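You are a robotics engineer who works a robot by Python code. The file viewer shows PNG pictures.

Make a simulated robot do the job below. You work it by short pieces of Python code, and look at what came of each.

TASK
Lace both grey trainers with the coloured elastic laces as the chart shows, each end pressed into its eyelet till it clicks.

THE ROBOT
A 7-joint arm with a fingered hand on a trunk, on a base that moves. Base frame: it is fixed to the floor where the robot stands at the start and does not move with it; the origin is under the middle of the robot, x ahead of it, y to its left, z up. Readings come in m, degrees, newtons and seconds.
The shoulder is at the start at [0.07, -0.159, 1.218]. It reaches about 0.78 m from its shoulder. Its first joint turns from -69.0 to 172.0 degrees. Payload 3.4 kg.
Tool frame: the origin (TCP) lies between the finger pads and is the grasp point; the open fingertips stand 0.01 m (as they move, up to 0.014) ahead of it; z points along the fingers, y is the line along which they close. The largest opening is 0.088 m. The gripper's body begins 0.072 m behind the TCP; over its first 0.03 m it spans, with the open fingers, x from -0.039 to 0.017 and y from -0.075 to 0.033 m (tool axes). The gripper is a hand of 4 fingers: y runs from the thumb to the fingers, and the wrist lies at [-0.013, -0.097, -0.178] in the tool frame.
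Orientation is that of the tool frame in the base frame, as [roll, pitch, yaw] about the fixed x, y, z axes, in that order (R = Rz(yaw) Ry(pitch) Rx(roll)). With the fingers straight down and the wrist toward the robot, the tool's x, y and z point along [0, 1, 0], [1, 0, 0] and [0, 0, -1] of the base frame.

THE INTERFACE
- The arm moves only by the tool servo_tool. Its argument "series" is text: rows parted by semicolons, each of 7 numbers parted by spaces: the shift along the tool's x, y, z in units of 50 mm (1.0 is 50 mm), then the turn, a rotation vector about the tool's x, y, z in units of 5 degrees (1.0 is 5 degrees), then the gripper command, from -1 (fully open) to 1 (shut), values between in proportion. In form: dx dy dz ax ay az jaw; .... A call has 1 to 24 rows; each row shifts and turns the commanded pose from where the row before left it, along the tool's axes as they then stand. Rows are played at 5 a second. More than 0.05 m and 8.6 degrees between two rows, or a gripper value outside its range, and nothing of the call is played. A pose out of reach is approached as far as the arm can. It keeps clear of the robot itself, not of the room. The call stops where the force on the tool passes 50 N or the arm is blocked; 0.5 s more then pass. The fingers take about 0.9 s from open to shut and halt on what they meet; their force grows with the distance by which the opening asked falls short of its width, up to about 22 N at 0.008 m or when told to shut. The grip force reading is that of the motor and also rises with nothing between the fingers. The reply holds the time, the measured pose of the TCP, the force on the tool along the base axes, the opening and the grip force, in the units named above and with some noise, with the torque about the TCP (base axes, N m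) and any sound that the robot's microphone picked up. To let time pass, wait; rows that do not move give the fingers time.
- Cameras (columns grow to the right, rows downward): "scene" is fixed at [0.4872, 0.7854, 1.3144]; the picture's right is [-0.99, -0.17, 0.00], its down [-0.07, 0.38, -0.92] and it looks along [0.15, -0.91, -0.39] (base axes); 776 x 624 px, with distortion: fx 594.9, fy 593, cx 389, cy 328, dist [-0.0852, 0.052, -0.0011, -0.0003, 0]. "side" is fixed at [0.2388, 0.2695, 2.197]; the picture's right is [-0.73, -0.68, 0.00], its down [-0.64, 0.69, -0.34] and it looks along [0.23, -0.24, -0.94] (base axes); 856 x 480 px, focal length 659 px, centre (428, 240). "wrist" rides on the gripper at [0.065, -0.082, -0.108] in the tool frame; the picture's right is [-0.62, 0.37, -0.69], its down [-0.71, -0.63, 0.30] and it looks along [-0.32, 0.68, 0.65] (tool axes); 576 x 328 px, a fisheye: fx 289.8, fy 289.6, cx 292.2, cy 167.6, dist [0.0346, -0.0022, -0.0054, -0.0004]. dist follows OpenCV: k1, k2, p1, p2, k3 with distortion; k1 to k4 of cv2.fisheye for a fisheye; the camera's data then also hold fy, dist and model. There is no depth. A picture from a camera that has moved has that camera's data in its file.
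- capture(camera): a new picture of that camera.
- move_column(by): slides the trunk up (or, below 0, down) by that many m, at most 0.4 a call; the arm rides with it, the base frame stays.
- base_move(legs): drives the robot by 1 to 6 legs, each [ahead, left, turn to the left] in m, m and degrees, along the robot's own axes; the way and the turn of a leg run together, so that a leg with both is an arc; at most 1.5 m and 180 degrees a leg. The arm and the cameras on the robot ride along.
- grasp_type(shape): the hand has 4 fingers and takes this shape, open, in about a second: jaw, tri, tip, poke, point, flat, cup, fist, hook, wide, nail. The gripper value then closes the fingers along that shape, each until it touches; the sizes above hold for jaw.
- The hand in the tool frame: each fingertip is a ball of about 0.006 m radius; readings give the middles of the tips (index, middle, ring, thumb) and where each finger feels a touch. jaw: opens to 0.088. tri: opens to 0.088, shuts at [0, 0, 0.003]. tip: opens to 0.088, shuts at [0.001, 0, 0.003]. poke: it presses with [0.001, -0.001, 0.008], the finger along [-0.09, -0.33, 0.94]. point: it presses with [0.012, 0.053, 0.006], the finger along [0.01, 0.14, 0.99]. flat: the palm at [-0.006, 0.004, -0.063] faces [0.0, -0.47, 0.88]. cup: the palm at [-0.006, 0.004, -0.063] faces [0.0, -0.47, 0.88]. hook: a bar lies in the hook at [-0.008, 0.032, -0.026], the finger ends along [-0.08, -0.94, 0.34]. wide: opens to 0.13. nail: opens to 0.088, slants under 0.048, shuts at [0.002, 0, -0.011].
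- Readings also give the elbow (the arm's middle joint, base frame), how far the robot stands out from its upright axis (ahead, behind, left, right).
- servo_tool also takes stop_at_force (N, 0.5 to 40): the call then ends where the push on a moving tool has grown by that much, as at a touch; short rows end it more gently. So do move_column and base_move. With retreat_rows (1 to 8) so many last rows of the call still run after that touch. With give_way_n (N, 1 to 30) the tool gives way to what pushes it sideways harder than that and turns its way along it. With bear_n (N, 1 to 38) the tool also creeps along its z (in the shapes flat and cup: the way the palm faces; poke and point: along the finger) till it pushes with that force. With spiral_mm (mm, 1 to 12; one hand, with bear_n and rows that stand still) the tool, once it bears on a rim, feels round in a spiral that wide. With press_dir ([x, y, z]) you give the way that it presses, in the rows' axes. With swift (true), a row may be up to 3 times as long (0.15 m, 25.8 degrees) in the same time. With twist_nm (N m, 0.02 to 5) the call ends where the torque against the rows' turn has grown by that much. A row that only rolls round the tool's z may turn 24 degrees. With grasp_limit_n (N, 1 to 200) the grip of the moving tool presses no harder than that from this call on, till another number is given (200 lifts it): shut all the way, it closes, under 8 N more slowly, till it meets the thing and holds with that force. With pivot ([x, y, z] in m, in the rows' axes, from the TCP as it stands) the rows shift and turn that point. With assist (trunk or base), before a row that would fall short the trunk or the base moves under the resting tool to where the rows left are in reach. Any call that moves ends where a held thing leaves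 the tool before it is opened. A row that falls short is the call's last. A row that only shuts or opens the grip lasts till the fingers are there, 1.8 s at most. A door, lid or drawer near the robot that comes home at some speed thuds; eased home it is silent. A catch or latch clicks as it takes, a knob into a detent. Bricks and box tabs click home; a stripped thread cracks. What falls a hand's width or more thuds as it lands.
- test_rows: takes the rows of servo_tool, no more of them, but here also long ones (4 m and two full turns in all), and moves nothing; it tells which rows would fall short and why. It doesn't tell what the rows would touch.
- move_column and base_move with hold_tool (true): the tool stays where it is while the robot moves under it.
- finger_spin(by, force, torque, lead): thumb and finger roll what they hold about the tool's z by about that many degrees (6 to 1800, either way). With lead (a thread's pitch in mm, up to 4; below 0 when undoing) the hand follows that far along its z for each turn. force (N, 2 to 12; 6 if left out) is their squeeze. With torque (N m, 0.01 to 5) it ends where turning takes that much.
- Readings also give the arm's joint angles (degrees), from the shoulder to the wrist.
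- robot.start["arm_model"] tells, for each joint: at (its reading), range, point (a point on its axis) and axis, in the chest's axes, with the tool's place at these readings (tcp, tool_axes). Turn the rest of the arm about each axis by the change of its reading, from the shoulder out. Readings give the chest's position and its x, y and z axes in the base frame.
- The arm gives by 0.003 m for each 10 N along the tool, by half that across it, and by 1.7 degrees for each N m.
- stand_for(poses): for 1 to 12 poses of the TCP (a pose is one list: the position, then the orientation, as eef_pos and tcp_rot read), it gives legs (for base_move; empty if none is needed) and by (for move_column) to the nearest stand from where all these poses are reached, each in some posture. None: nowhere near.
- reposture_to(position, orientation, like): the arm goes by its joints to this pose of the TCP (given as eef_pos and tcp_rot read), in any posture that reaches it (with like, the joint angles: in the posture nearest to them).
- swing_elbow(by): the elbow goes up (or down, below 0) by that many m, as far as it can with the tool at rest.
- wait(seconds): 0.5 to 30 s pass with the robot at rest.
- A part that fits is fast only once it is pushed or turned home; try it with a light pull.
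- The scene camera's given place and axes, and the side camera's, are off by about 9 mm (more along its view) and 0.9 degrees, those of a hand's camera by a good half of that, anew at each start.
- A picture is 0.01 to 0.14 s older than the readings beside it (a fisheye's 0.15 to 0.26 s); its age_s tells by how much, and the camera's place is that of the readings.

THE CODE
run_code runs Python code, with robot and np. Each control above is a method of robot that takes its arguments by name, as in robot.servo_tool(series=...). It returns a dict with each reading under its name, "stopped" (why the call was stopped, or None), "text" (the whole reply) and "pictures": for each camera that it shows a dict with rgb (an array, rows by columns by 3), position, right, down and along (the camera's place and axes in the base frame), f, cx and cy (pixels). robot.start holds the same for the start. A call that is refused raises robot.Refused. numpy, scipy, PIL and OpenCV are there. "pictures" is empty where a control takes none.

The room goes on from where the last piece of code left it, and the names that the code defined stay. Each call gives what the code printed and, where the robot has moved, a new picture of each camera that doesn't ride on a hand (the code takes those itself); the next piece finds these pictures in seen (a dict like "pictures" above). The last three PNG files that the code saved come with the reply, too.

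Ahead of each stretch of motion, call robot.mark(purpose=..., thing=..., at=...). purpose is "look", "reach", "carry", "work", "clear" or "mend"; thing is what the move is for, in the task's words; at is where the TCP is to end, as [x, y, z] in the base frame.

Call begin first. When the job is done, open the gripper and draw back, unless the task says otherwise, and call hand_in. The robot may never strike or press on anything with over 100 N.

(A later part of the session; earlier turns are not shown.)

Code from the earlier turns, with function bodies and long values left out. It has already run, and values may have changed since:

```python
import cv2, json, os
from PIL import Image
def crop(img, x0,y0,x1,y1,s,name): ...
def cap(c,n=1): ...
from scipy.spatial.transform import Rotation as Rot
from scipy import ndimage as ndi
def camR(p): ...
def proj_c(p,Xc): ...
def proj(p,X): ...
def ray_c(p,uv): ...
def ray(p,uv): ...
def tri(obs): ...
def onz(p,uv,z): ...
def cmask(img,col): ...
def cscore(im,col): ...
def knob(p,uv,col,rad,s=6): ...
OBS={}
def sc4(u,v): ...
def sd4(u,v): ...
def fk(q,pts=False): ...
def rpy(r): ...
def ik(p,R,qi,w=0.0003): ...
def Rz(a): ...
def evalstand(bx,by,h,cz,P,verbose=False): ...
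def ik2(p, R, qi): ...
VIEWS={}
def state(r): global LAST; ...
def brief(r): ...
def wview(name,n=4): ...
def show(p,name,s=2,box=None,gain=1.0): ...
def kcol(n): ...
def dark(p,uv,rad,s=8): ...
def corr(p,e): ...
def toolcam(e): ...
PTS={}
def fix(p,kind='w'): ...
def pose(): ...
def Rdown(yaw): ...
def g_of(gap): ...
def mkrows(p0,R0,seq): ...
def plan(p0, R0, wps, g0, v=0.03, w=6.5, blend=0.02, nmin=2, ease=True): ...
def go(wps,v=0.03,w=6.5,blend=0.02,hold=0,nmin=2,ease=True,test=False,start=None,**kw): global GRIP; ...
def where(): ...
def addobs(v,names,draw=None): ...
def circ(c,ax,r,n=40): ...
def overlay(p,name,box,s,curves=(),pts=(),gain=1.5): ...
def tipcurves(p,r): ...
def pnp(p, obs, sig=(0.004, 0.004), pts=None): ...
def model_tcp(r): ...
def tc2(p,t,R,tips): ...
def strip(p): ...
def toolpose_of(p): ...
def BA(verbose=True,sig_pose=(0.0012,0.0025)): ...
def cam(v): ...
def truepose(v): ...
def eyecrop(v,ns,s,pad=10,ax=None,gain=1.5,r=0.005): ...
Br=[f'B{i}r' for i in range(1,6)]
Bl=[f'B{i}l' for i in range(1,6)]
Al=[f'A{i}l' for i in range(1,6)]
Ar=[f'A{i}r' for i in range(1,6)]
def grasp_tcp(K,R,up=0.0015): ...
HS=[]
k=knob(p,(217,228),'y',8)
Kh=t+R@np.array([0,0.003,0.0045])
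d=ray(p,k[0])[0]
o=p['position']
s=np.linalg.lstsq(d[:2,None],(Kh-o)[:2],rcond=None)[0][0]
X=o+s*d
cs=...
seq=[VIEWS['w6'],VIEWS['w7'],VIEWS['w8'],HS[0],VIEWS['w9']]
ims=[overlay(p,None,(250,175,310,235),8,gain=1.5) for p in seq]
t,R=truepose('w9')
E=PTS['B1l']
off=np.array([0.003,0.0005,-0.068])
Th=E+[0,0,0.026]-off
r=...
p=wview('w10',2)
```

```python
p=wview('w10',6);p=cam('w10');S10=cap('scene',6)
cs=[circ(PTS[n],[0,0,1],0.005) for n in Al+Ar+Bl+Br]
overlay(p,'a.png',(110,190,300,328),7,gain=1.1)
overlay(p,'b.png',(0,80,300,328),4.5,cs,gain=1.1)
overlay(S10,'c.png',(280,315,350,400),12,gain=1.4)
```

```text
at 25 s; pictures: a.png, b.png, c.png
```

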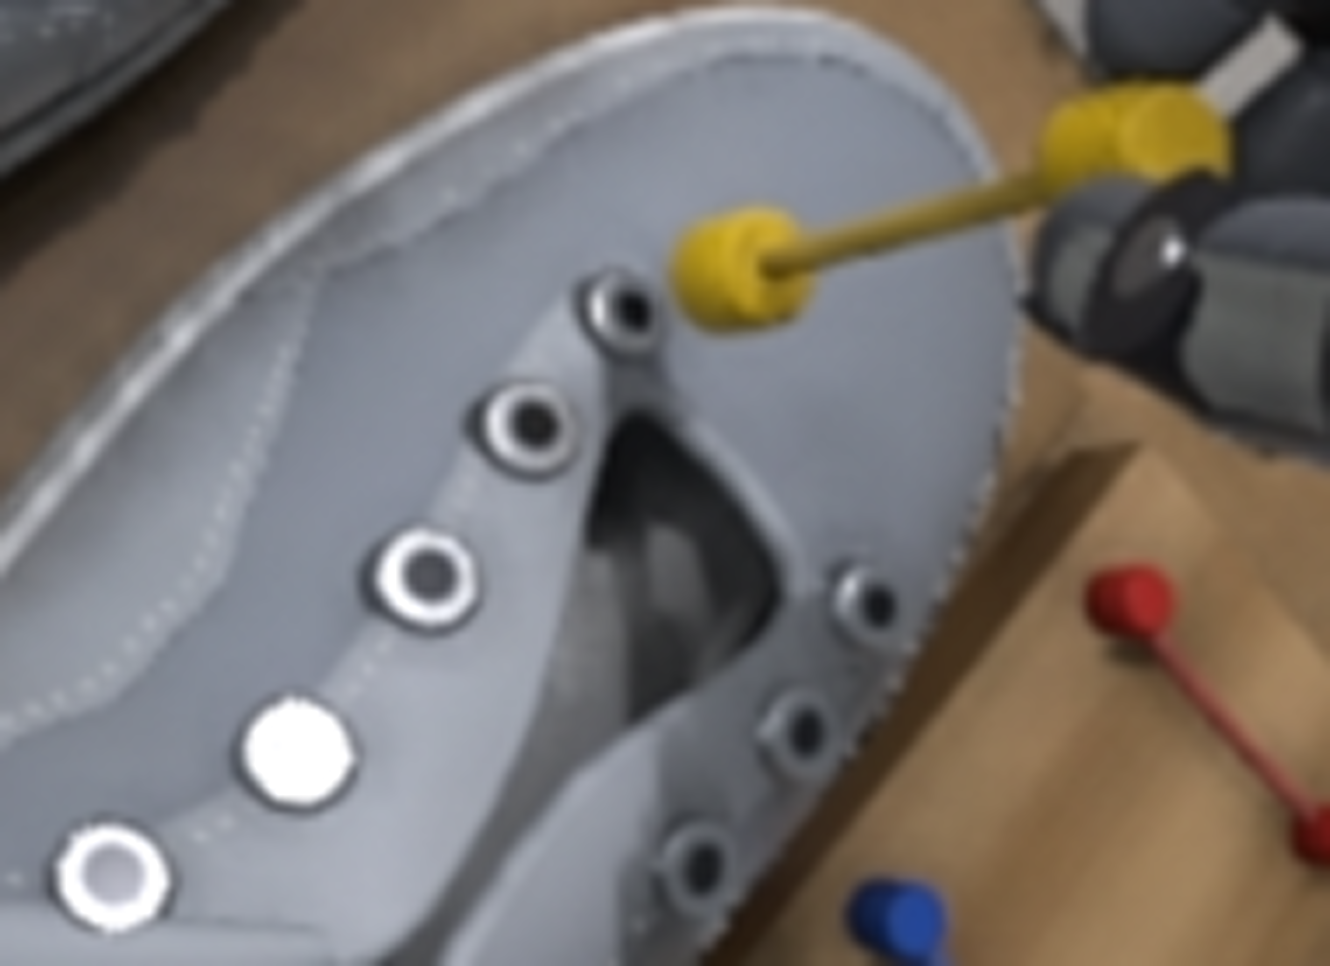

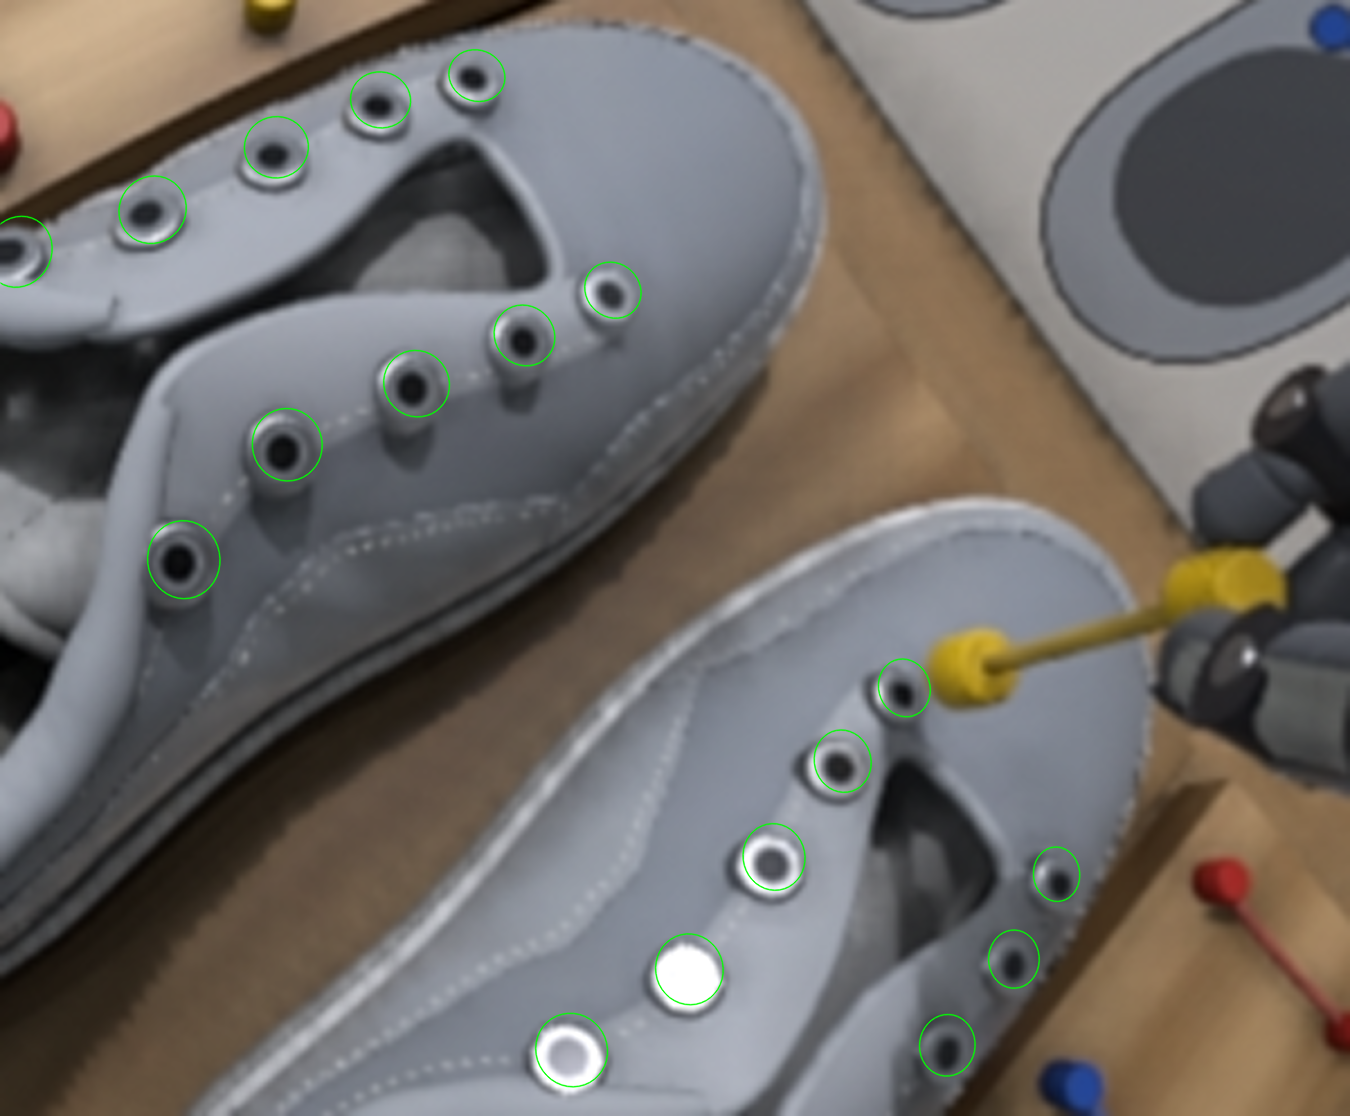

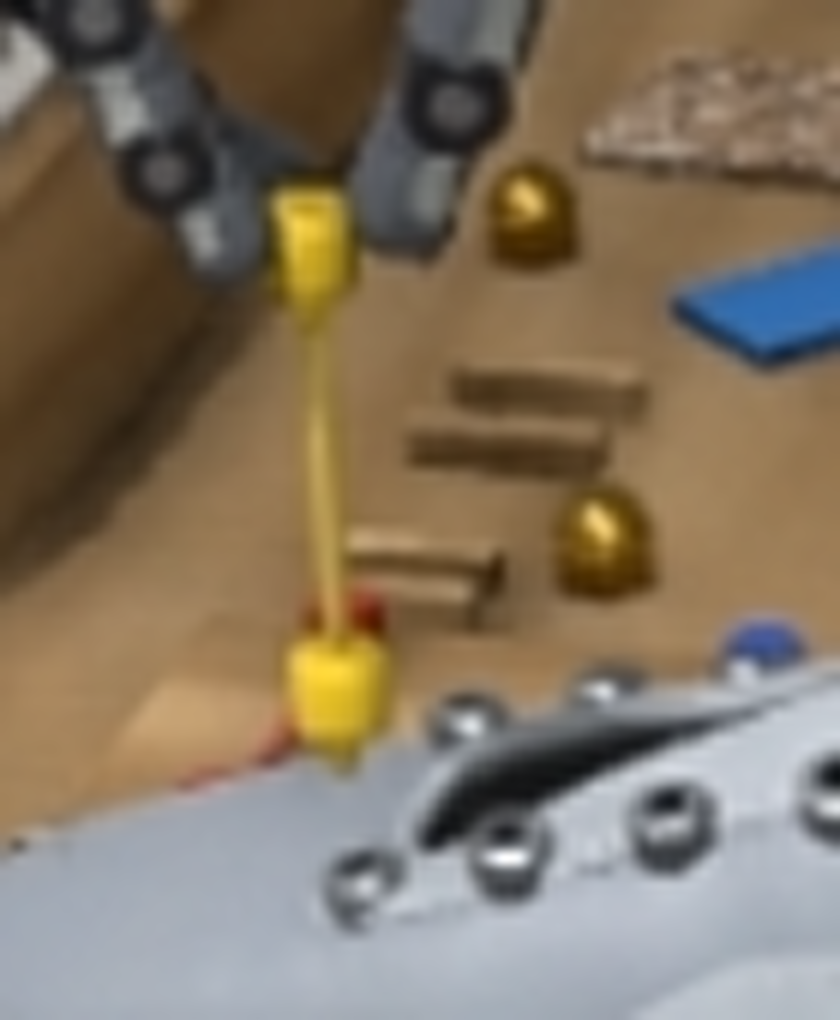

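```python
def darkc(p,uv,rad,s=8):
    # centroid of the dark disc
    c=dark(p,uv,rad);n=int(np.ceil(rad*2.5))+2;x0,y0=max(int(round(c[0]))-n,0),max(int(round(c[1]))-n,0)
    g=cv2.resize(p['avg'][y0:y0+2*n+1,x0:x0+2*n+1].mean(2),None,fx=s,fy=s,interpolation=cv2.INTER_CUBIC)
    yy,xx=np.mgrid[:g.shape[0],:g.shape[1]];U=x0+(xx+.5)/s-.5;V=y0+(yy+.5)/s-.5;rr=np.hypot(U-c[0],V-c[1])
    lo=g[rr<rad*0.4].mean();hi=np.percentile(g[(rr>rad*1.25)&(rr<rad*1.7)],25)
    m=(g<lo+0.5*(hi-lo))&(rr<rad*1.6);lab,_=ndi.label(m);k=lab.flat[np.argmin(rr)]
    if k==0 or hi-lo<8: return c,0
    m=lab==k;return np.array([U[m].mean(),V[m].mean()]),hi-lo
def addeyes(v,names,shift=(0,0),store=True,p=None):
    p=cam(v) if p is None else p;out={}
    for n in names:
        X=PTS[n];uv=proj(p,X)[0]+shift;d=np.linalg.norm(X-p['position'])
        if not(4<uv[0]<p['rgb'].shape[1]-5 and 4<uv[1]<p['rgb'].shape[0]-5): continue
        o,c=darkc(p,uv,max(1.4,0.0023*p['f']/d))
        if c>0:
            out[n]=o
            if store: OBS[n][v]=o
    return out
o=addeyes('w10',Al[:4]+Ar+['B1l','B2l','B3l','B5l','B1r','B2r','B3r'])
print({n:(o[n]-proj(cam('w10'),PTS[n])[0]).round(1).tolist() for n in o})
addobs('w10',['L00','L01','L10','L11','R00','R01'])
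for n in ['A1r','A2r','A3r','A4r','A5r','B1r','B2r','B3r','B4r','B5r']: pass
D,idx,names=BA()
for n in Al+Ar+Bl+Br: print(n,PTS[n])
p=cam('w10');k=knob(p,(215.5,228),'y',8);ks=knob(S10,(308,372),'y',4);print(k,ks)
X,res=tri([(p,k[0]),(fix(S10,'sc'),ks[0])]);t,R=truepose('w10');print('hang',X,res,'rel eyelet',X-PTS['B1l'],'in tool',R.T@(X-t))
```

```text
{'A1l': [-0.9, 0.7], 'A2l': [-0.6, 1.5], 'A3l': [-0.8, 2.1], 'A4l': [-1.5, 1.1], 'A1r': [-0.4, 1.3], 'A2r': [-0.3, 1.6], 'A3r': [-1.0, 1.3], 'A4r': [-1.0, 1.9], 'A5r': [-1.2, 0.9], 'B1l': [-0.4, 1.6], 'B2l': [-0.8, 1.6], 'B3l': [-0.5, 1.8], 'B5l': [-1.0, 1.3], 'B1r': [0.8, 2.5], 'B2r': [-0.0, 1.7], 'B3r': [-0.0, 1.9]}
L00 [-0.2  0.1]; L01 [-0.1  0.7]; L10 [-0.6  0. ]; L11 [-0.6  0.6]; R00 [-0.1  1.1]; R01 [0.2 1.3]; 
{'sc': 0.14, 'sd': 0.24, 'w0': 0.1, 'w1': 0.17, 'w10': 0.08, 'w2': 0.13, 'w3': 0.11, 'w4': 0.26, 'w5': 0.21, 'w9': 0.04, 'hand': 0.34, 'tip': 0.93}
{'w': array([ 0.0016,  0.0021, -0.0005,  0.005 ,  0.0085,  0.0028]), 'sc': array([ 0.0018, -0.0015, -0.0124,  0.0068,  0.0057, -0.0027]), 'sd': array([ 0.0049, -0.0037,  0.0035, -0.0032, -0.0015, -0.0054])} ext 0.001144578369855828
sd w [0.0008 0.0006 0.0012 0.0023 0.0018 0.0021]
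w0 true-cam [ 0.3 -0.3 -0.9] true-eef [-0.5  0.4  0.5] [0.02 0.01 0.05]
w1 true-cam [-1.6 -1.3 -0.4] true-eef [-0.7 -1.4 -0.3] [0.13 0.03 0.02]
w10 true-cam [ 0.9  0.5 -0.2] true-eef [ 0.9  0.3 -1.1] [-0.    0.05  0.06]
w2 true-cam [ 0.3  0.9 -0.6] true-eef [ 0.4  0.  -0.4] [-0.03  0.1   0.06]
w3 true-cam [-0.2  0.4 -0.1] true-eef [-0.7  0.4 -1.1] [-0.04  0.    0.07]
w4 true-cam [-0.1  1.4  4.1] true-eef [0.2 0.8 2. ] [ 0.1  -0.12 -0.26]
w5 true-cam [ 0.7 -0.5 -0.3] true-eef [ 0.4 -2.4 -0.9] [-0.15 -0.06 -0.04]
w9 true-cam [0.5 0.8 0.5] true-eef [-0.4  0.4 -0.1] [-0.06 -0.01 -0.01]
A1l [0.744  0.1625 0.8819]
A2l [0.7244 0.1633 0.8881]
A3l [0.7037 0.1618 0.8938]
A4l [0.6815 0.1612 0.8993]
A5l [0.6618 0.1659 0.8994]
A1r [0.7438 0.1179 0.8807]
A2r [0.7241 0.1183 0.8862]
A3r [0.7033 0.1207 0.8917]
A4r [0.681  0.1225 0.8973]
A5r [0.6604 0.1185 0.8984]
B1l [0.7416 0.0347 0.8817]
B2l [0.7215 0.0353 0.8885]
B3l [0.7009 0.0338 0.8939]
B4l [0.6786 0.0329 0.8991]
B5l [0.6586 0.0376 0.8997]
B1r [ 0.7404 -0.0104  0.8816]
B2r [ 0.7207 -0.0101  0.8879]
B3r [ 0.6999 -0.0078  0.8935]
B4r [ 0.6778 -0.0062  0.8993]
B5r [ 0.6572 -0.0111  0.8998]
(array([215.7321, 228.179 ]), np.float64(9.14)) (array([308.0573, 371.3844]), np.float64(4.88))
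hang [0.7416 0.036  0.9082] [array([ 0., -0.]), array([0., 0.])] rel eyelet [-0.0001  0.0013  0.0265] in tool [0.0026 0.0022 0.0673]
at 25 s; pictures: none, as the robot has not moved
```

```python
def nrm(n,fw=9,out=13):
    v=np.array([np.tan(np.radians(fw)),np.tan(np.radians(out))*(1 if n[2]=='l' else -1),1]);return v/np.linalg.norm(v)
E=PTS['B1l'];o=t-X
r=go([(E+[0,0,0.019]+o,R,None),(E+[0.0002,0.0003,0.012]+o,R,None),(E+[0.001,0.0015,0.003]+o,R,None)],v=0.004,start=(t,R),blend=0.002,hold=1);brief(r)
p=wview('w11',2);S=cap('scene',3)
overlay(p,'a.png',(150,190,300,300),7,gain=1.1)
overlay(S,'c.png',(280,325,350,405),12,gain=1.4)
```

```text
{'stopped': None, 'clock': 27.0, 'eef_pos': [0.74, 0.0348, 0.9528], 'tcp_rot': [179.9, 0.2, 98.4], 'wrist_force': [-0.2, -0.2, 0.1], 'finger_gap': 0.0072, 'finger_force': 4.1, 'joint angles': [144.3, -9.2, -20.3, 108.0, -90.7, 26.9, 86.4]}
   >> touch: [[0.0055, 0.0083, 0.0023], [-0.0023, 0.0062, 0.0031], -, [0.0019, -0.0022, 0.0032]] | joints allow a turn about the tool's z of: [20.0, -210.0]
at 27 s; pictures: scene, side, a.png, c.png
```

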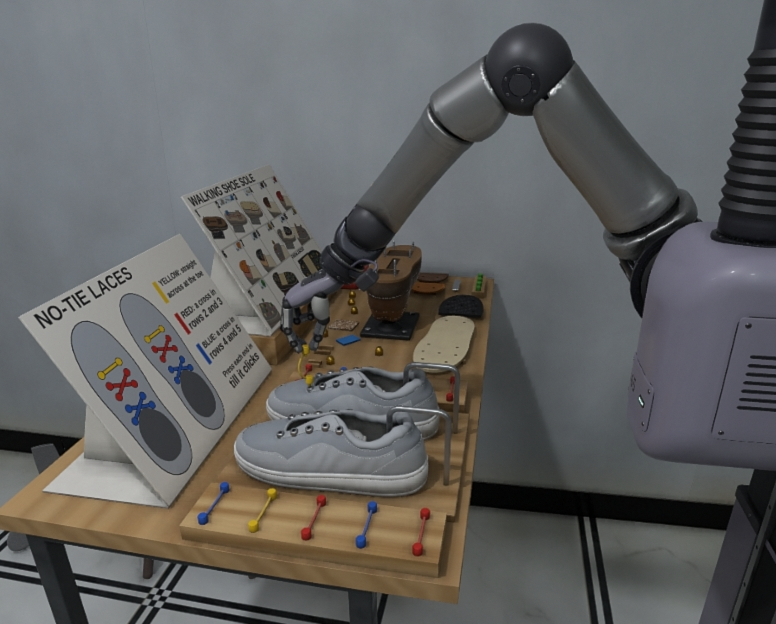

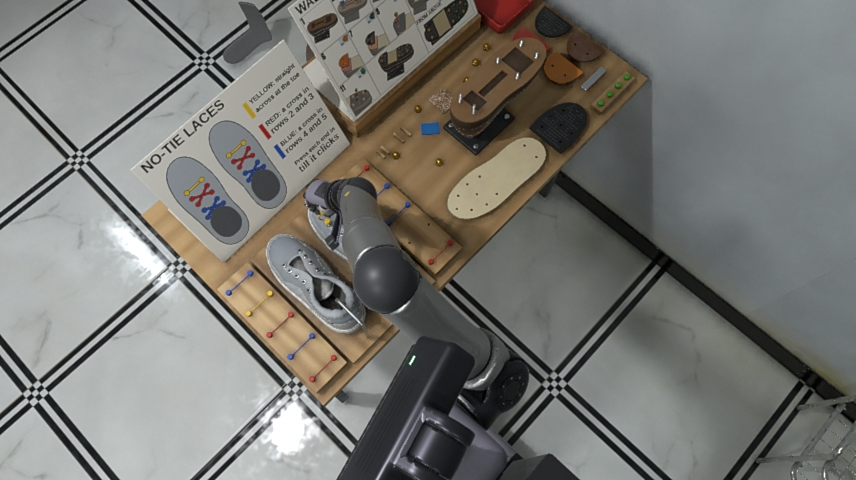

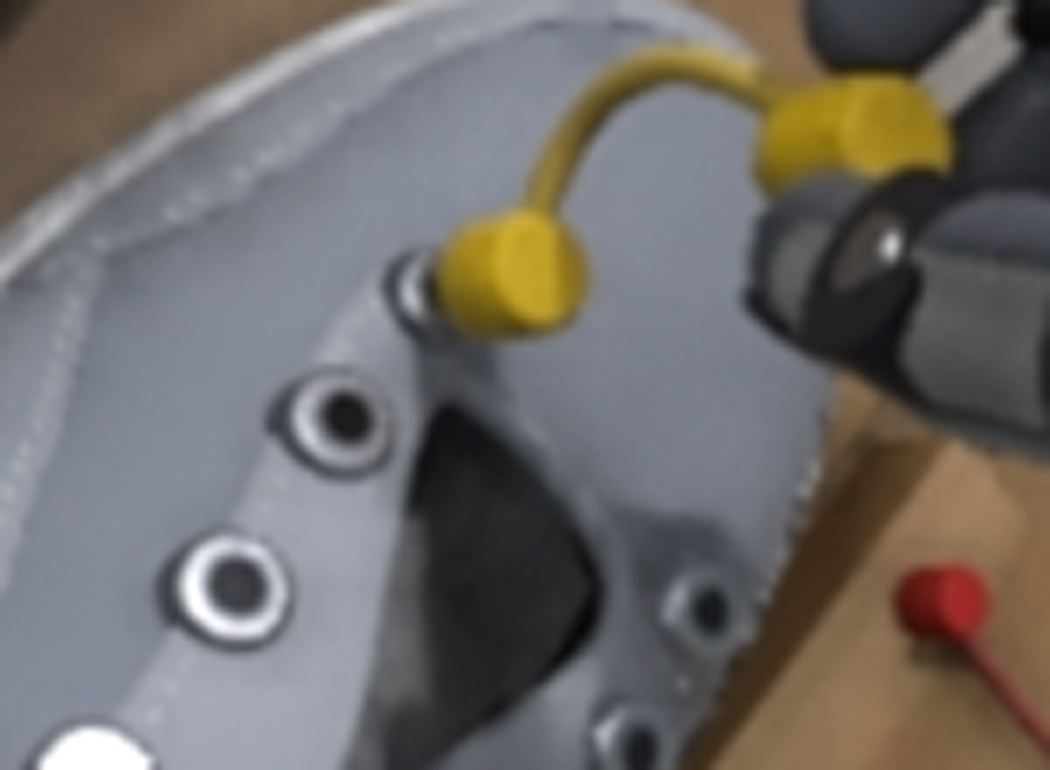

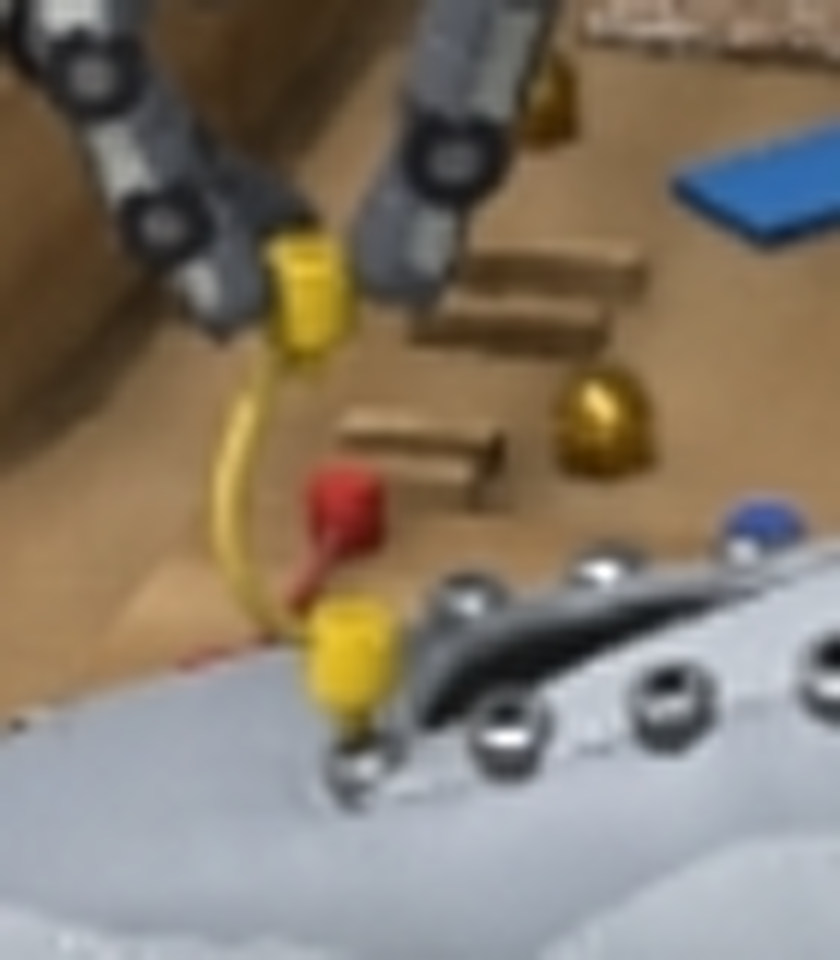

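```python
p=wview('w11',6);S11=cap('scene',6)
o=addeyes('w11',Al[:4]+Ar+['B2l','B3l','B1r','B2r']);addobs('w11',['L00','L01','L10','L11','R00','R01'])
D,idx,names=BA(False)
p=cam('w11');k=knob(p,(223,229),'y',9);ks=knob(S11,(309,380),'y',4.5)
X,res=tri([(p,k[0]),(fix(S11,'sc'),ks[0])]);print(X-PTS['B1l'],res)
overlay(p,'a.png',(150,190,300,300),7,gain=1.1)
overlay(S11,'c.png',(280,325,350,405),12,gain=1.4)
```

```text
L01 [0.4 1.5]; L10 [0.1 1.4]; L11 [0.4 1.6]; R00 [0.  1.4]; R01 [0.  1.4]; 
[-0.0003  0.0005  0.0142] [array([ 0.6, -0.5]), array([0.3, 0.2])]
at 27 s; pictures: a.png, c.png
```

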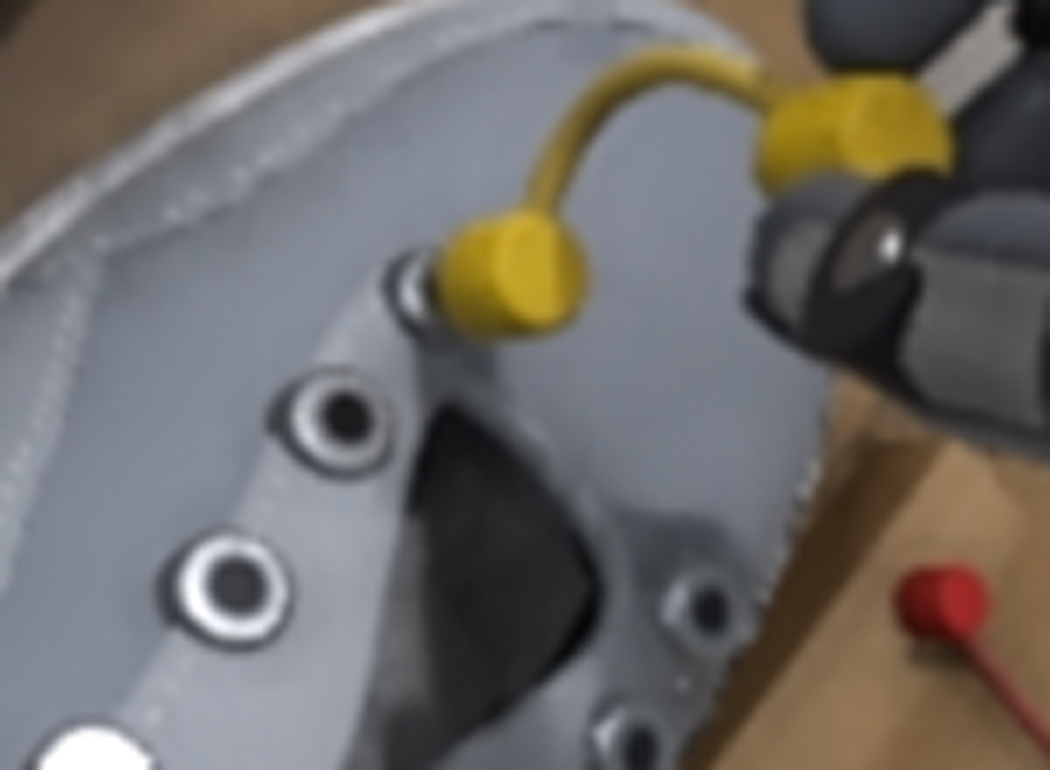

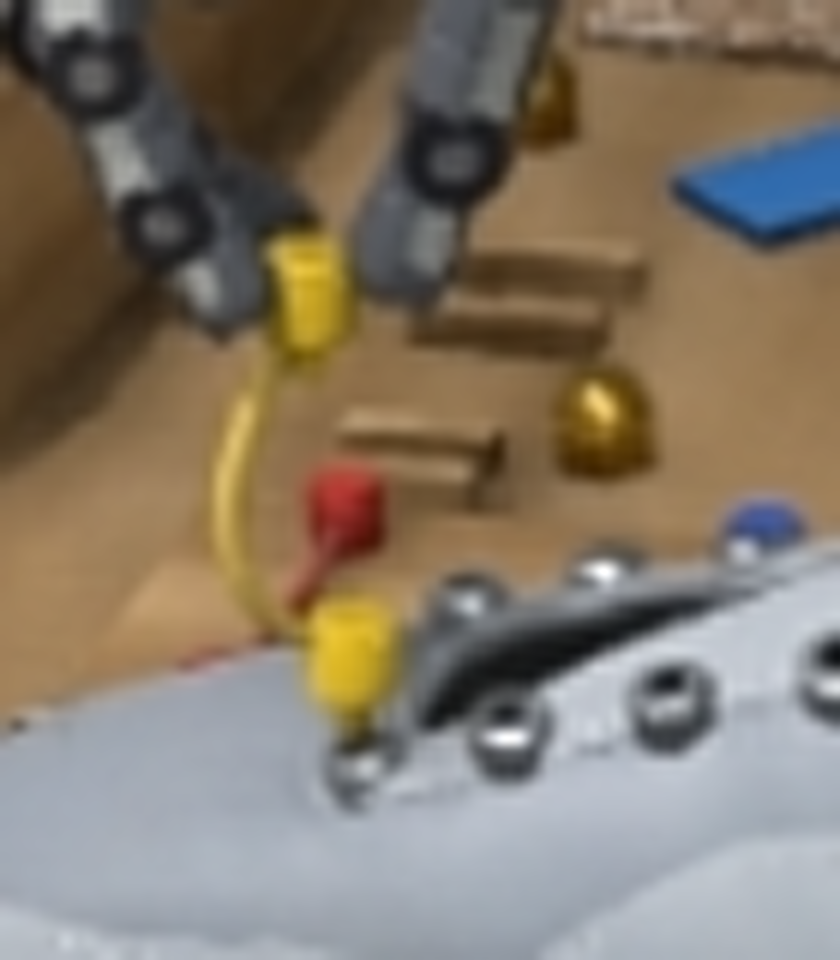

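```python
r=state(robot.wait(seconds=1.0));brief(r)
p=wview('w12',3);S12=cap('scene',3)
a=overlay(p,None,(170,190,290,260),7,gain=1.1);b=overlay(S12,None,(280,360,350,400),12,gain=1.4)
Image.fromarray(np.vstack([a,b])).save('a.png')
```

```text
{'stopped': None, 'clock': 28.1, 'eef_pos': [0.74, 0.0348, 0.9528], 'tcp_rot': [179.9, 0.2, 98.4], 'wrist_force': [-0.6, -0.6, 0.6], 'finger_gap': 0.0072, 'finger_force': 3.3, 'joint angles': [144.3, -9.2, -20.3, 108.0, -90.7, 26.9, 86.4]}
   >> mean force: [0.21, 0.06, -0.31] | touch: [[0.0061, 0.0079, 0.0029], [-0.0021, 0.0072, 0.0036], -, [0.0016, -0.0018, 0.0025]]
at 28 s; pictures: scene, side, a.png
```

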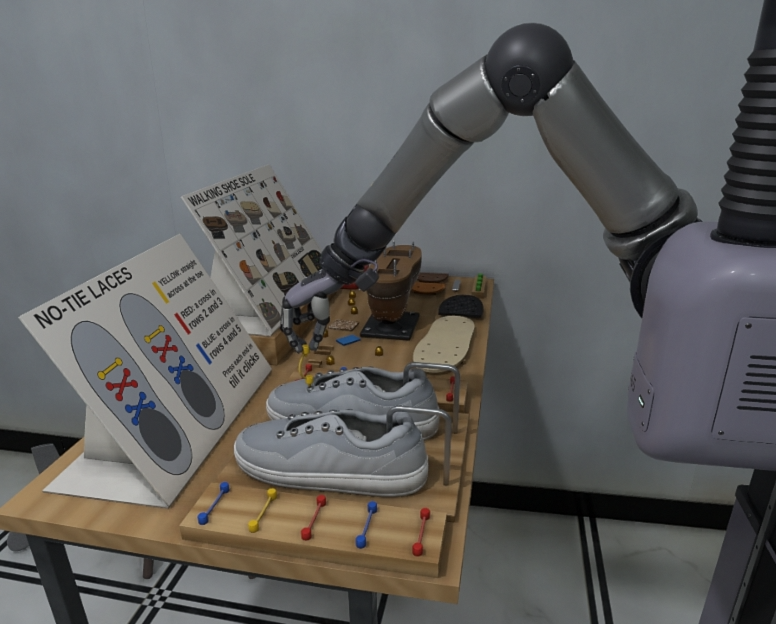

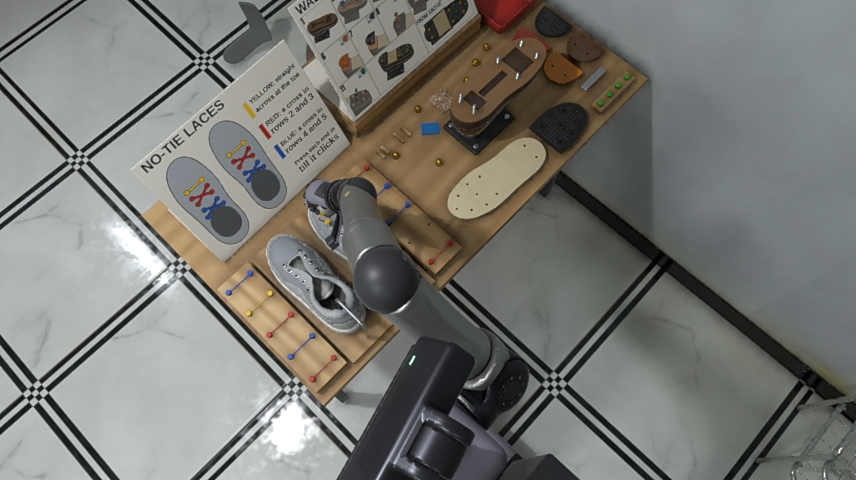

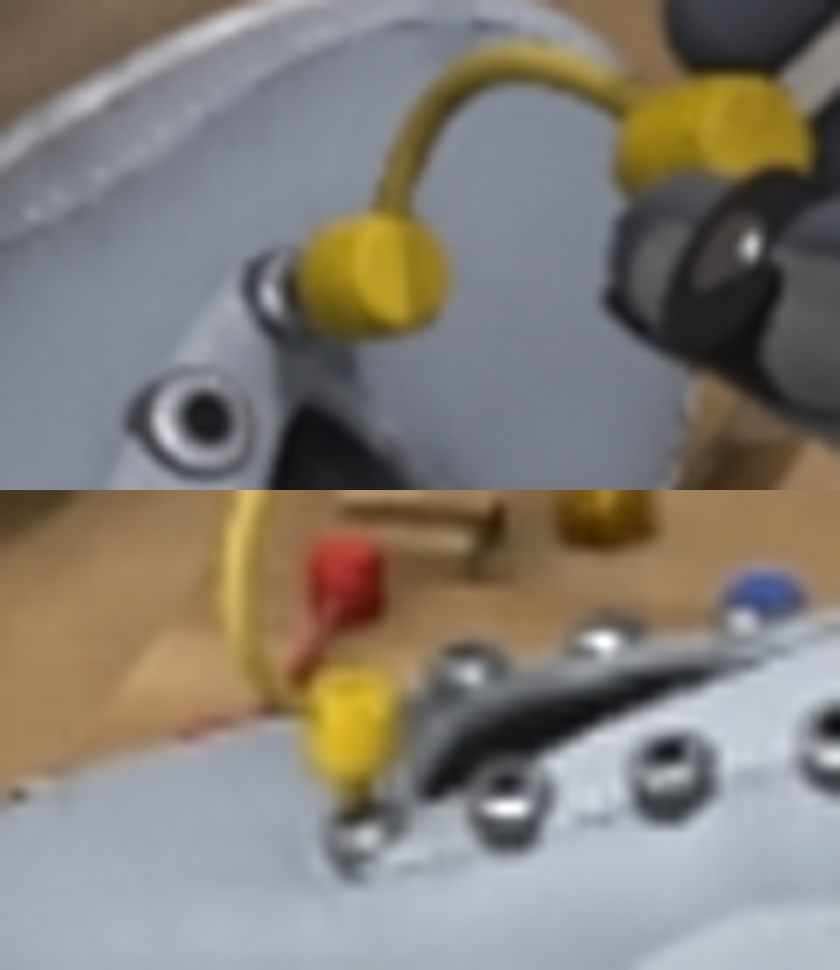

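```python
def Ralign(n,yaw):
    R=Rdown(yaw);z=R[:,2];ax=np.cross(z,-n);s=np.linalg.norm(ax)
    return (Rot.from_rotvec(ax/s*np.arcsin(s)).as_matrix() if s>1e-9 else np.eye(3))@R
KT=np.array([0.0022,0.0026,0.0073]) # held knob centre in tool
t,R=truepose('w11');E=PTS['B1r'];n=nrm('B1r');Ri=Ralign(n,105)
Tg=E+n*0.020-Ri@KT
mid=E+n*0.036-Ri@KT+[0,0.006,0]
print(go([(mid,Ri,None),(Tg,Ri,None)],start=(t,R),test=True)['text'])
r=go([(mid,Ri,None),(Tg,Ri,None)],v=0.012,w=4,start=(t,R),blend=0.01,hold=1);brief(r);where();print(Tg)
p=wview('w13',4);S13=cap('scene',4);p=cam('w13')
cs=[circ(PTS[m],nrm(m),0.005) for m in Bl+Br]
overlay(p,'a.png',(60,90,320,300),5,cs,gain=1.1);overlay(S13,'b.png',(280,335,360,400),12,gain=1.4)
```

```text
every row is in reach
fingertips at the last pose, as now bent (base frame): [[0.75, -0.008, 0.906], [0.752, -0.022, 0.902], [0.751, -0.051, 0.953], [0.734, -0.019, 0.906]]
{'stopped': None, 'clock': 30.3, 'eef_pos': [0.7422, -0.0182, 0.9064], 'tcp_rot': [-174.7, -14.6, 104.2], 'wrist_force': [0.9, 0.3, 0.2], 'finger_gap': 0.0072, 'finger_force': 3.4, 'joint angles': [129.4, 5.3, -27.7, 89.6, -106.0, 47.8, 94.7]}
   >> touch: [[0.0058, 0.0083, 0.0026], [-0.0032, 0.0068, 0.0038], -, [0.0027, -0.0019, 0.0032]] | joints allow a turn about the tool's z of: [50.0, -80.0]
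pose [ 0.7414 -0.0198  0.9074] [-174.6   -14.55  104.12]
[ 0.7426 -0.0192  0.9075]
at 30 s; pictures: scene, side, a.png, b.png
```

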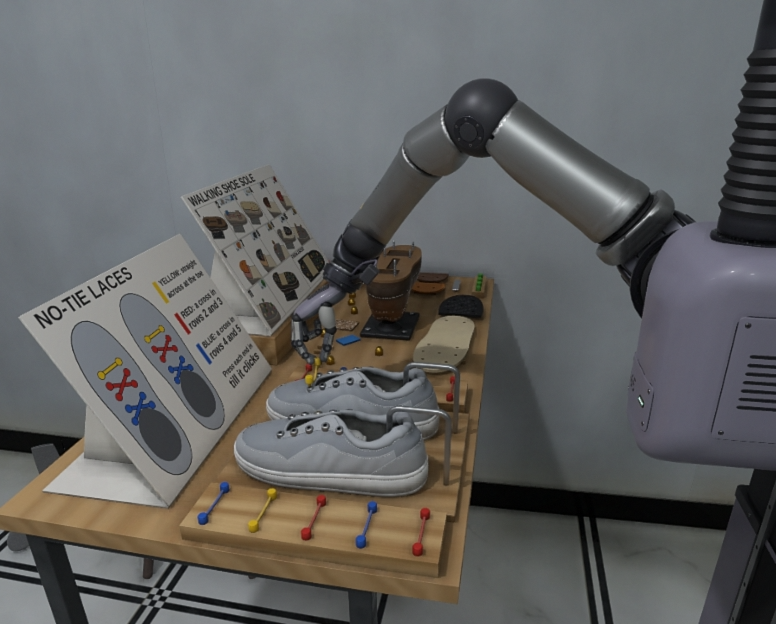

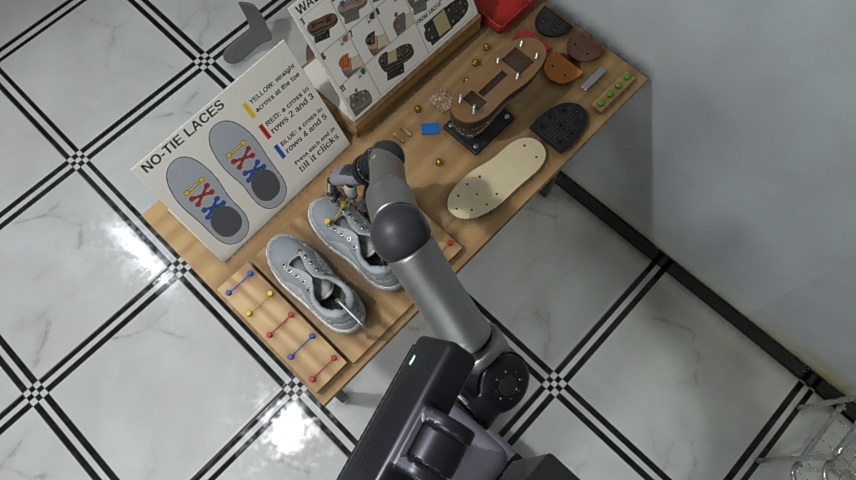

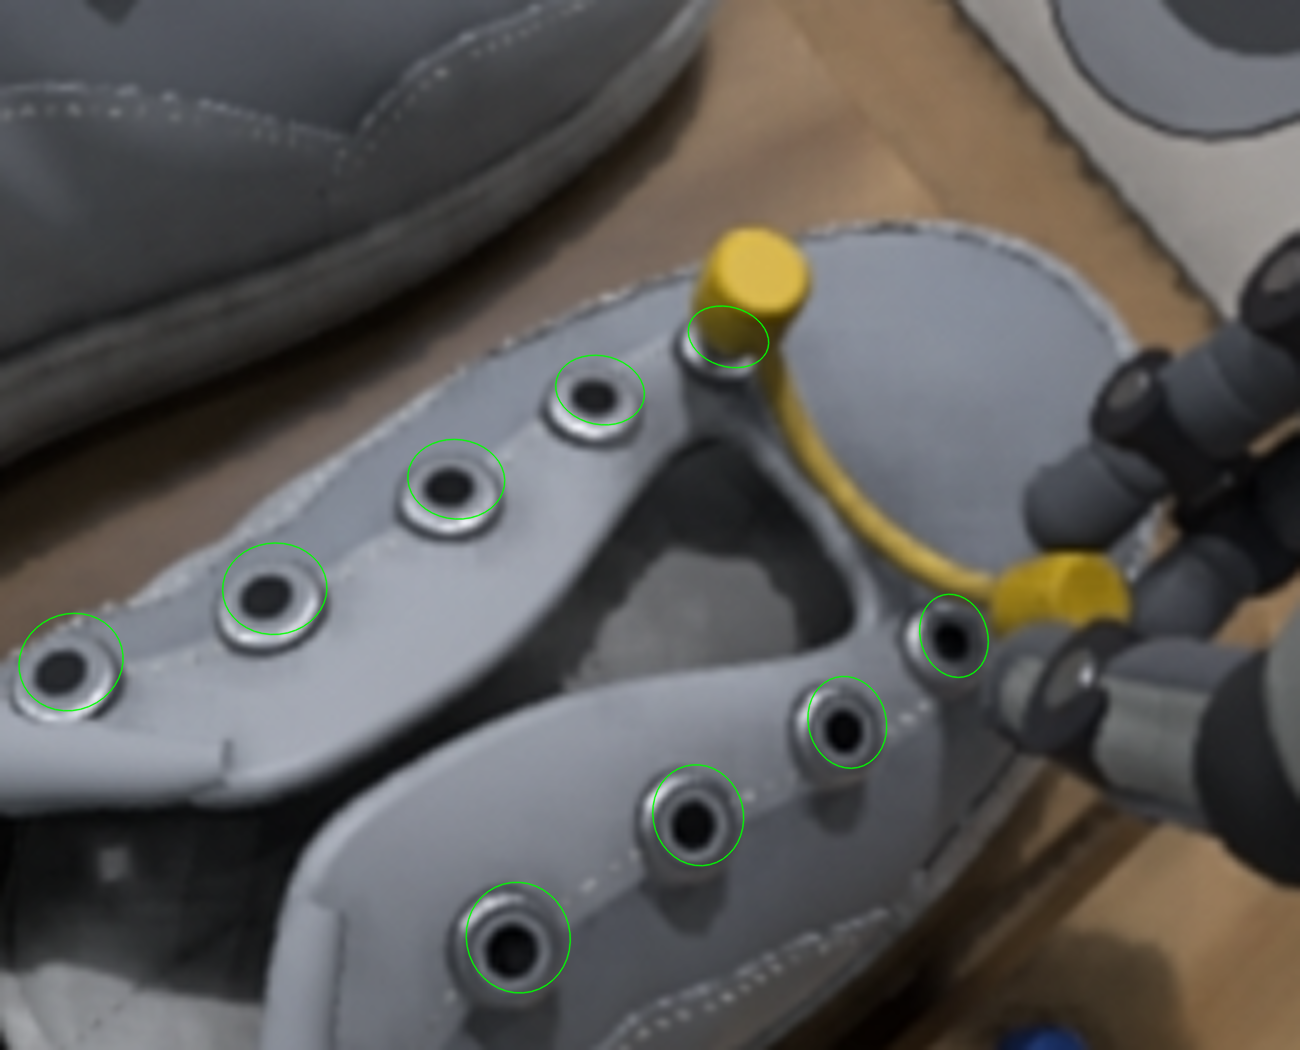

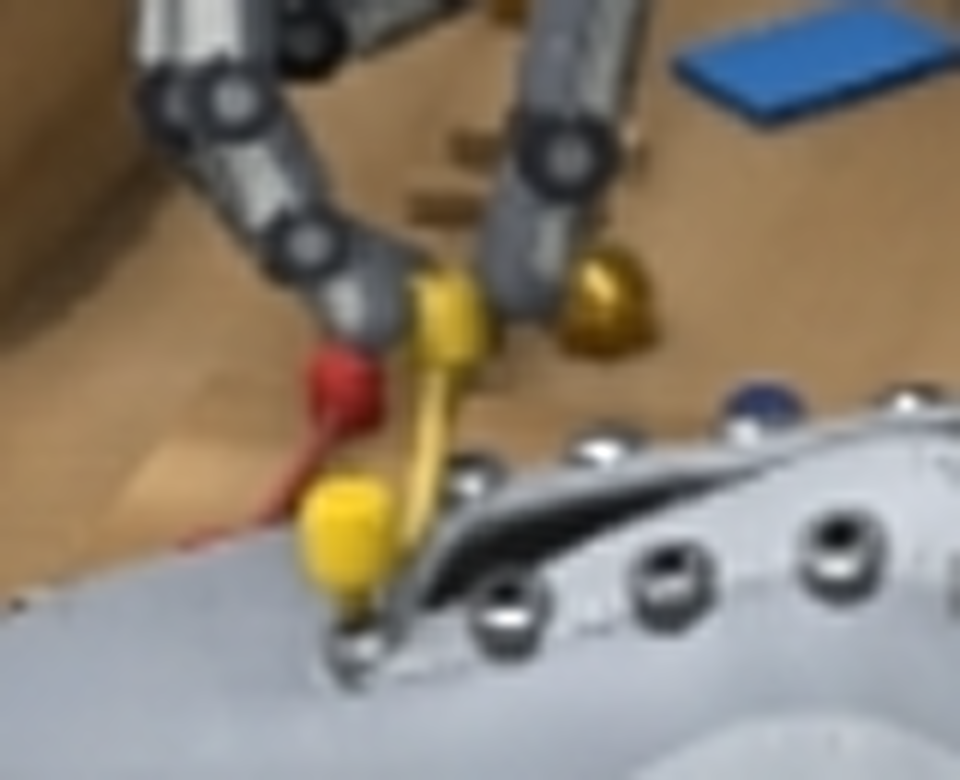

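```python
o=addeyes('w13',['B2l','B3l','B4l','B5l','B1r','B2r','B3r','B4r','A1r','A2r','A3r','A4r'],shift=(-0.7,1.4))
print({n:(o[n]-proj(cam('w13'),PTS[n])[0]).round(1).tolist() for n in o})
D,idx,names=BA()
t,R=truepose('w13');E=PTS['B1r'];n=nrm('B1r')
print('eyelet in tool',R.T@(E-t),'want xy',KT[:2])
p=cam('w13');K=t+R@KT
cs=[circ(K-R[:,2]*0.005,R[:,2],0.0052),circ(K+R[:,2]*0.005,R[:,2],0.006),np.array([K,K+R[:,2]*0.014]),circ(E,n,0.0023)]
Image.fromarray(np.vstack([overlay(p,None,(225,185,305,240),12),overlay(p,None,(225,185,305,240),12,cs)])).save('a.png')
p=fix(S13,'sc');overlay(p,'b.png',(300,345,340,390),20,cs)
```

```text
{'B2l': [-1.1, 1.7], 'B3l': [-1.4, 1.9], 'B4l': [-1.7, 1.9], 'B5l': [-2.0, 2.4], 'B1r': [-0.5, 1.1], 'B2r': [-0.8, 1.9], 'B3r': [-1.1, 2.1], 'B4r': [-1.5, 2.8], 'A1r': [-1.5, 0.1], 'A2r': [-2.0, -0.6], 'A3r': [-2.3, -0.5], 'A4r': [-2.6, -0.5]}
{'sc': 0.15, 'sd': 0.24, 'w0': 0.1, 'w1': 0.19, 'w10': 0.08, 'w11': 0.05, 'w13': 0.08, 'w2': 0.12, 'w3': 0.11, 'w4': 0.26, 'w5': 0.21, 'w9': 0.04, 'hand': 0.34, 'tip': 0.94}
{'w': array([ 0.0017,  0.002 , -0.0007,  0.0048,  0.0087,  0.0033]), 'sc': array([ 0.0023, -0.0019, -0.0119,  0.0072,  0.0059, -0.0024]), 'sd': array([ 0.0052, -0.0041,  0.0039, -0.0028, -0.0015, -0.005 ])} ext 0.001054958933388331
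sd w [0.0008 0.0006 0.0012 0.0021 0.0017 0.0019]
w10 true-cam [ 0.6  0.4 -0.2] true-eef [ 0.6  0.3 -1.1] [-0.01  0.05  0.05]
w11 true-cam [0.3 1.3 0.5] true-eef [ 0.3 -1.1  0.3] [-0.08  0.03  0.04]
w13 true-cam [ 1.2  0.6 -0.9] true-eef [ 0.4 -1.   0.1] [ 0.05 -0.06  0.02]
w2 true-cam [ 0.2  0.9 -0.6] true-eef [ 0.3 -0.  -0.4] [-0.03  0.12  0.04]
w3 true-cam [-0.3  0.5 -0.1] true-eef [-0.8  0.5 -1.1] [-0.04  0.01  0.06]
w4 true-cam [-0.2  1.5  4.2] true-eef [-0.   0.9  2. ] [ 0.1  -0.12 -0.26]
w5 true-cam [ 0.5 -0.5 -0.2] true-eef [ 0.2 -2.4 -0.8] [-0.15 -0.06 -0.05]
w9 true-cam [0.3 0.8 0.6] true-eef [-0.5  0.4 -0. ] [-0.06  0.   -0.02]
eyelet in tool [0.0029 0.0022 0.0259] want xy [0.0022 0.0026]
at 30 s; pictures: a.png, b.png
```

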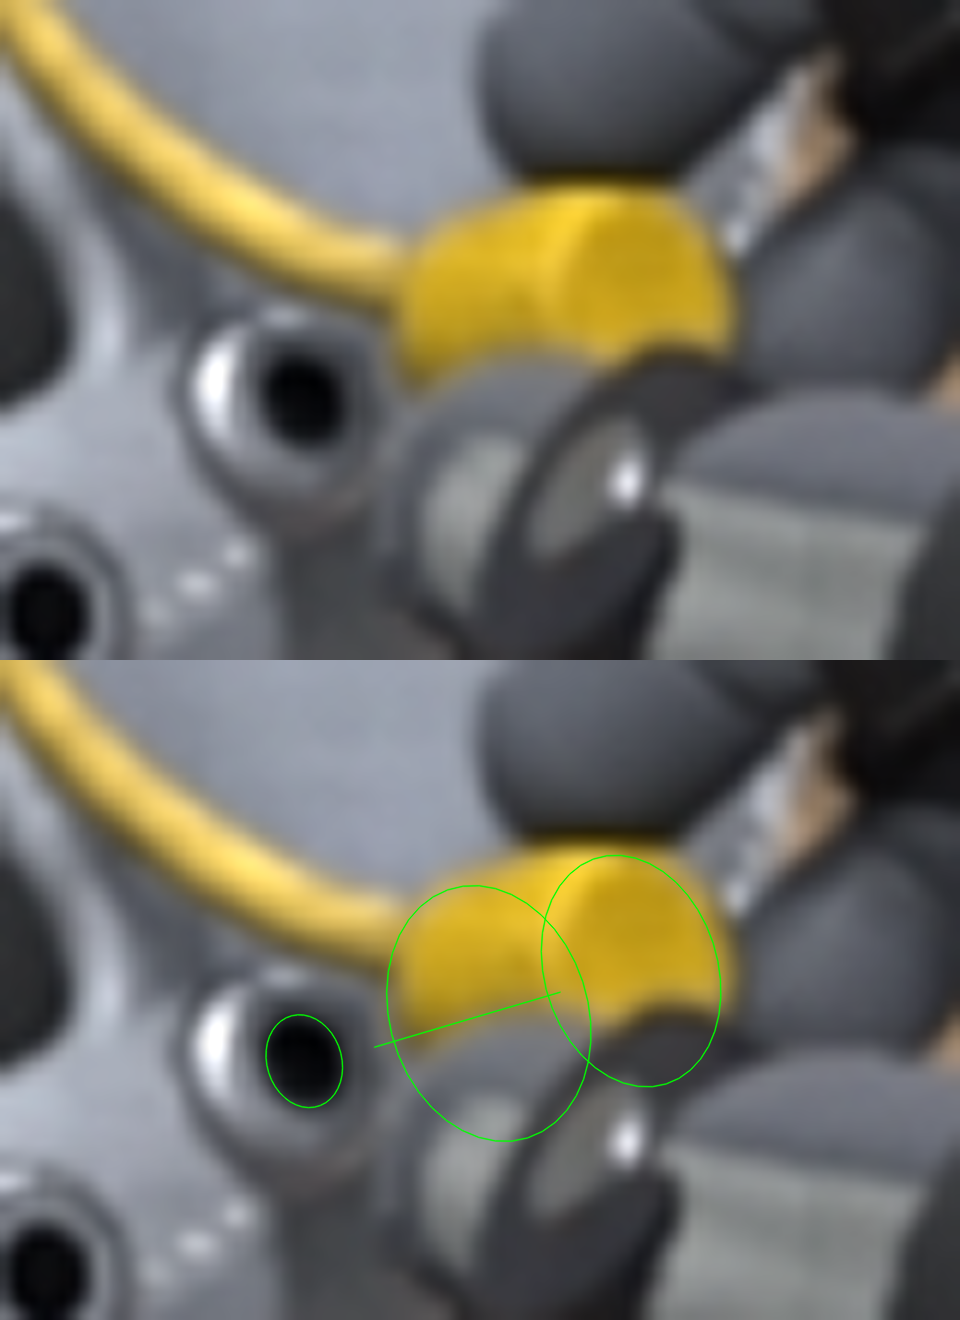

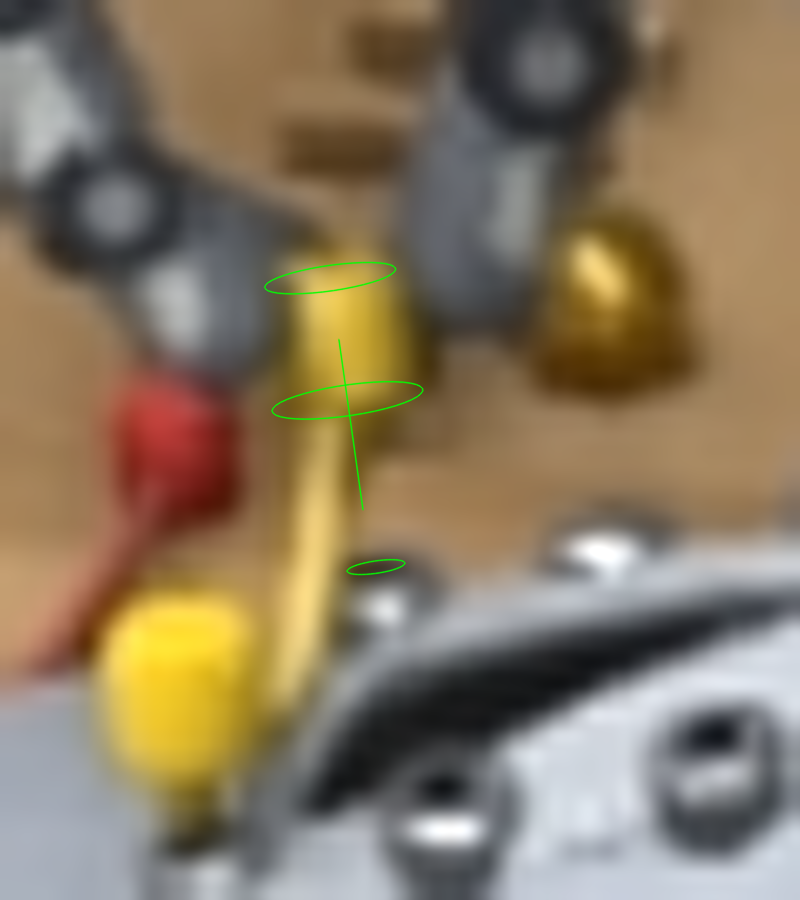

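```python
robot.mark(purpose='work',thing='yellow lace',at=(t+R@[0.001,-0.0004,0.015]).tolist())
r=go([(t+R@[0.001,-0.0004,0.003],R,None),(t+R@[0.001,-0.0004,0.016],R,None)],v=0.002,start=(t,R),blend=0,ease=False,stop_at_force=10,grasp_limit_n=10);print(r['text'])
t2,R2=pose();print(R.T@(t2-t))
p=wview('w14',3);S14=cap('scene',3)
overlay(p,'a.png',(170,130,320,260),7,gain=1.3);overlay(S14,'b.png',(290,345,350,400),14,gain=1.4)
```

```text
clock: 32.5
eef_pos: [0.7392, -0.017, 0.8957]
tcp_rot: [-175.1, -14.4, 104.2]
wrist_force: [1.1, -2.9, 7.9]
wrist_torque: [-0.03, -0.04, 0.0]
finger_gap: 0.0055
finger_force: 10.1
shape: tri
fingertips: [[0.0073, 0.0123, 0.0043], [-0.0071, 0.0071, 0.0021], [-0.022, -0.0028, -0.0548], [0.002, -0.0049, 0.0027]]
touch: [[0.005, 0.0091, 0.0047], [-0.0032, 0.0053, 0.0046], -, [0.0018, -0.0006, 0.0019]]
joint angles: [128.5, 5.7, -26.6, 90.4, -104.3, 46.2, 92.4]
elbow: [0.5016, 0.0423, 1.2724]
joints allow a turn about the tool's z of: [50.0, -80.0]
trunk travel left (down, up): [-0.74, 0.1]
robot x, y, heading: [0.1982, 0.243, -0.0]
stands out: [0.589, 0.254, 0.262, 0.382]
chest position: [0.1997, 0.2402, 1.118]
chest axes: [[1.0, -0.0003, 0.0], [0.0003, 1.0, 0.0013], [0.0, -0.0013, 1.0]]
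[ 0.0006 -0.0014  0.0113]
at 34 s; pictures: scene, side, a.png, b.png
```

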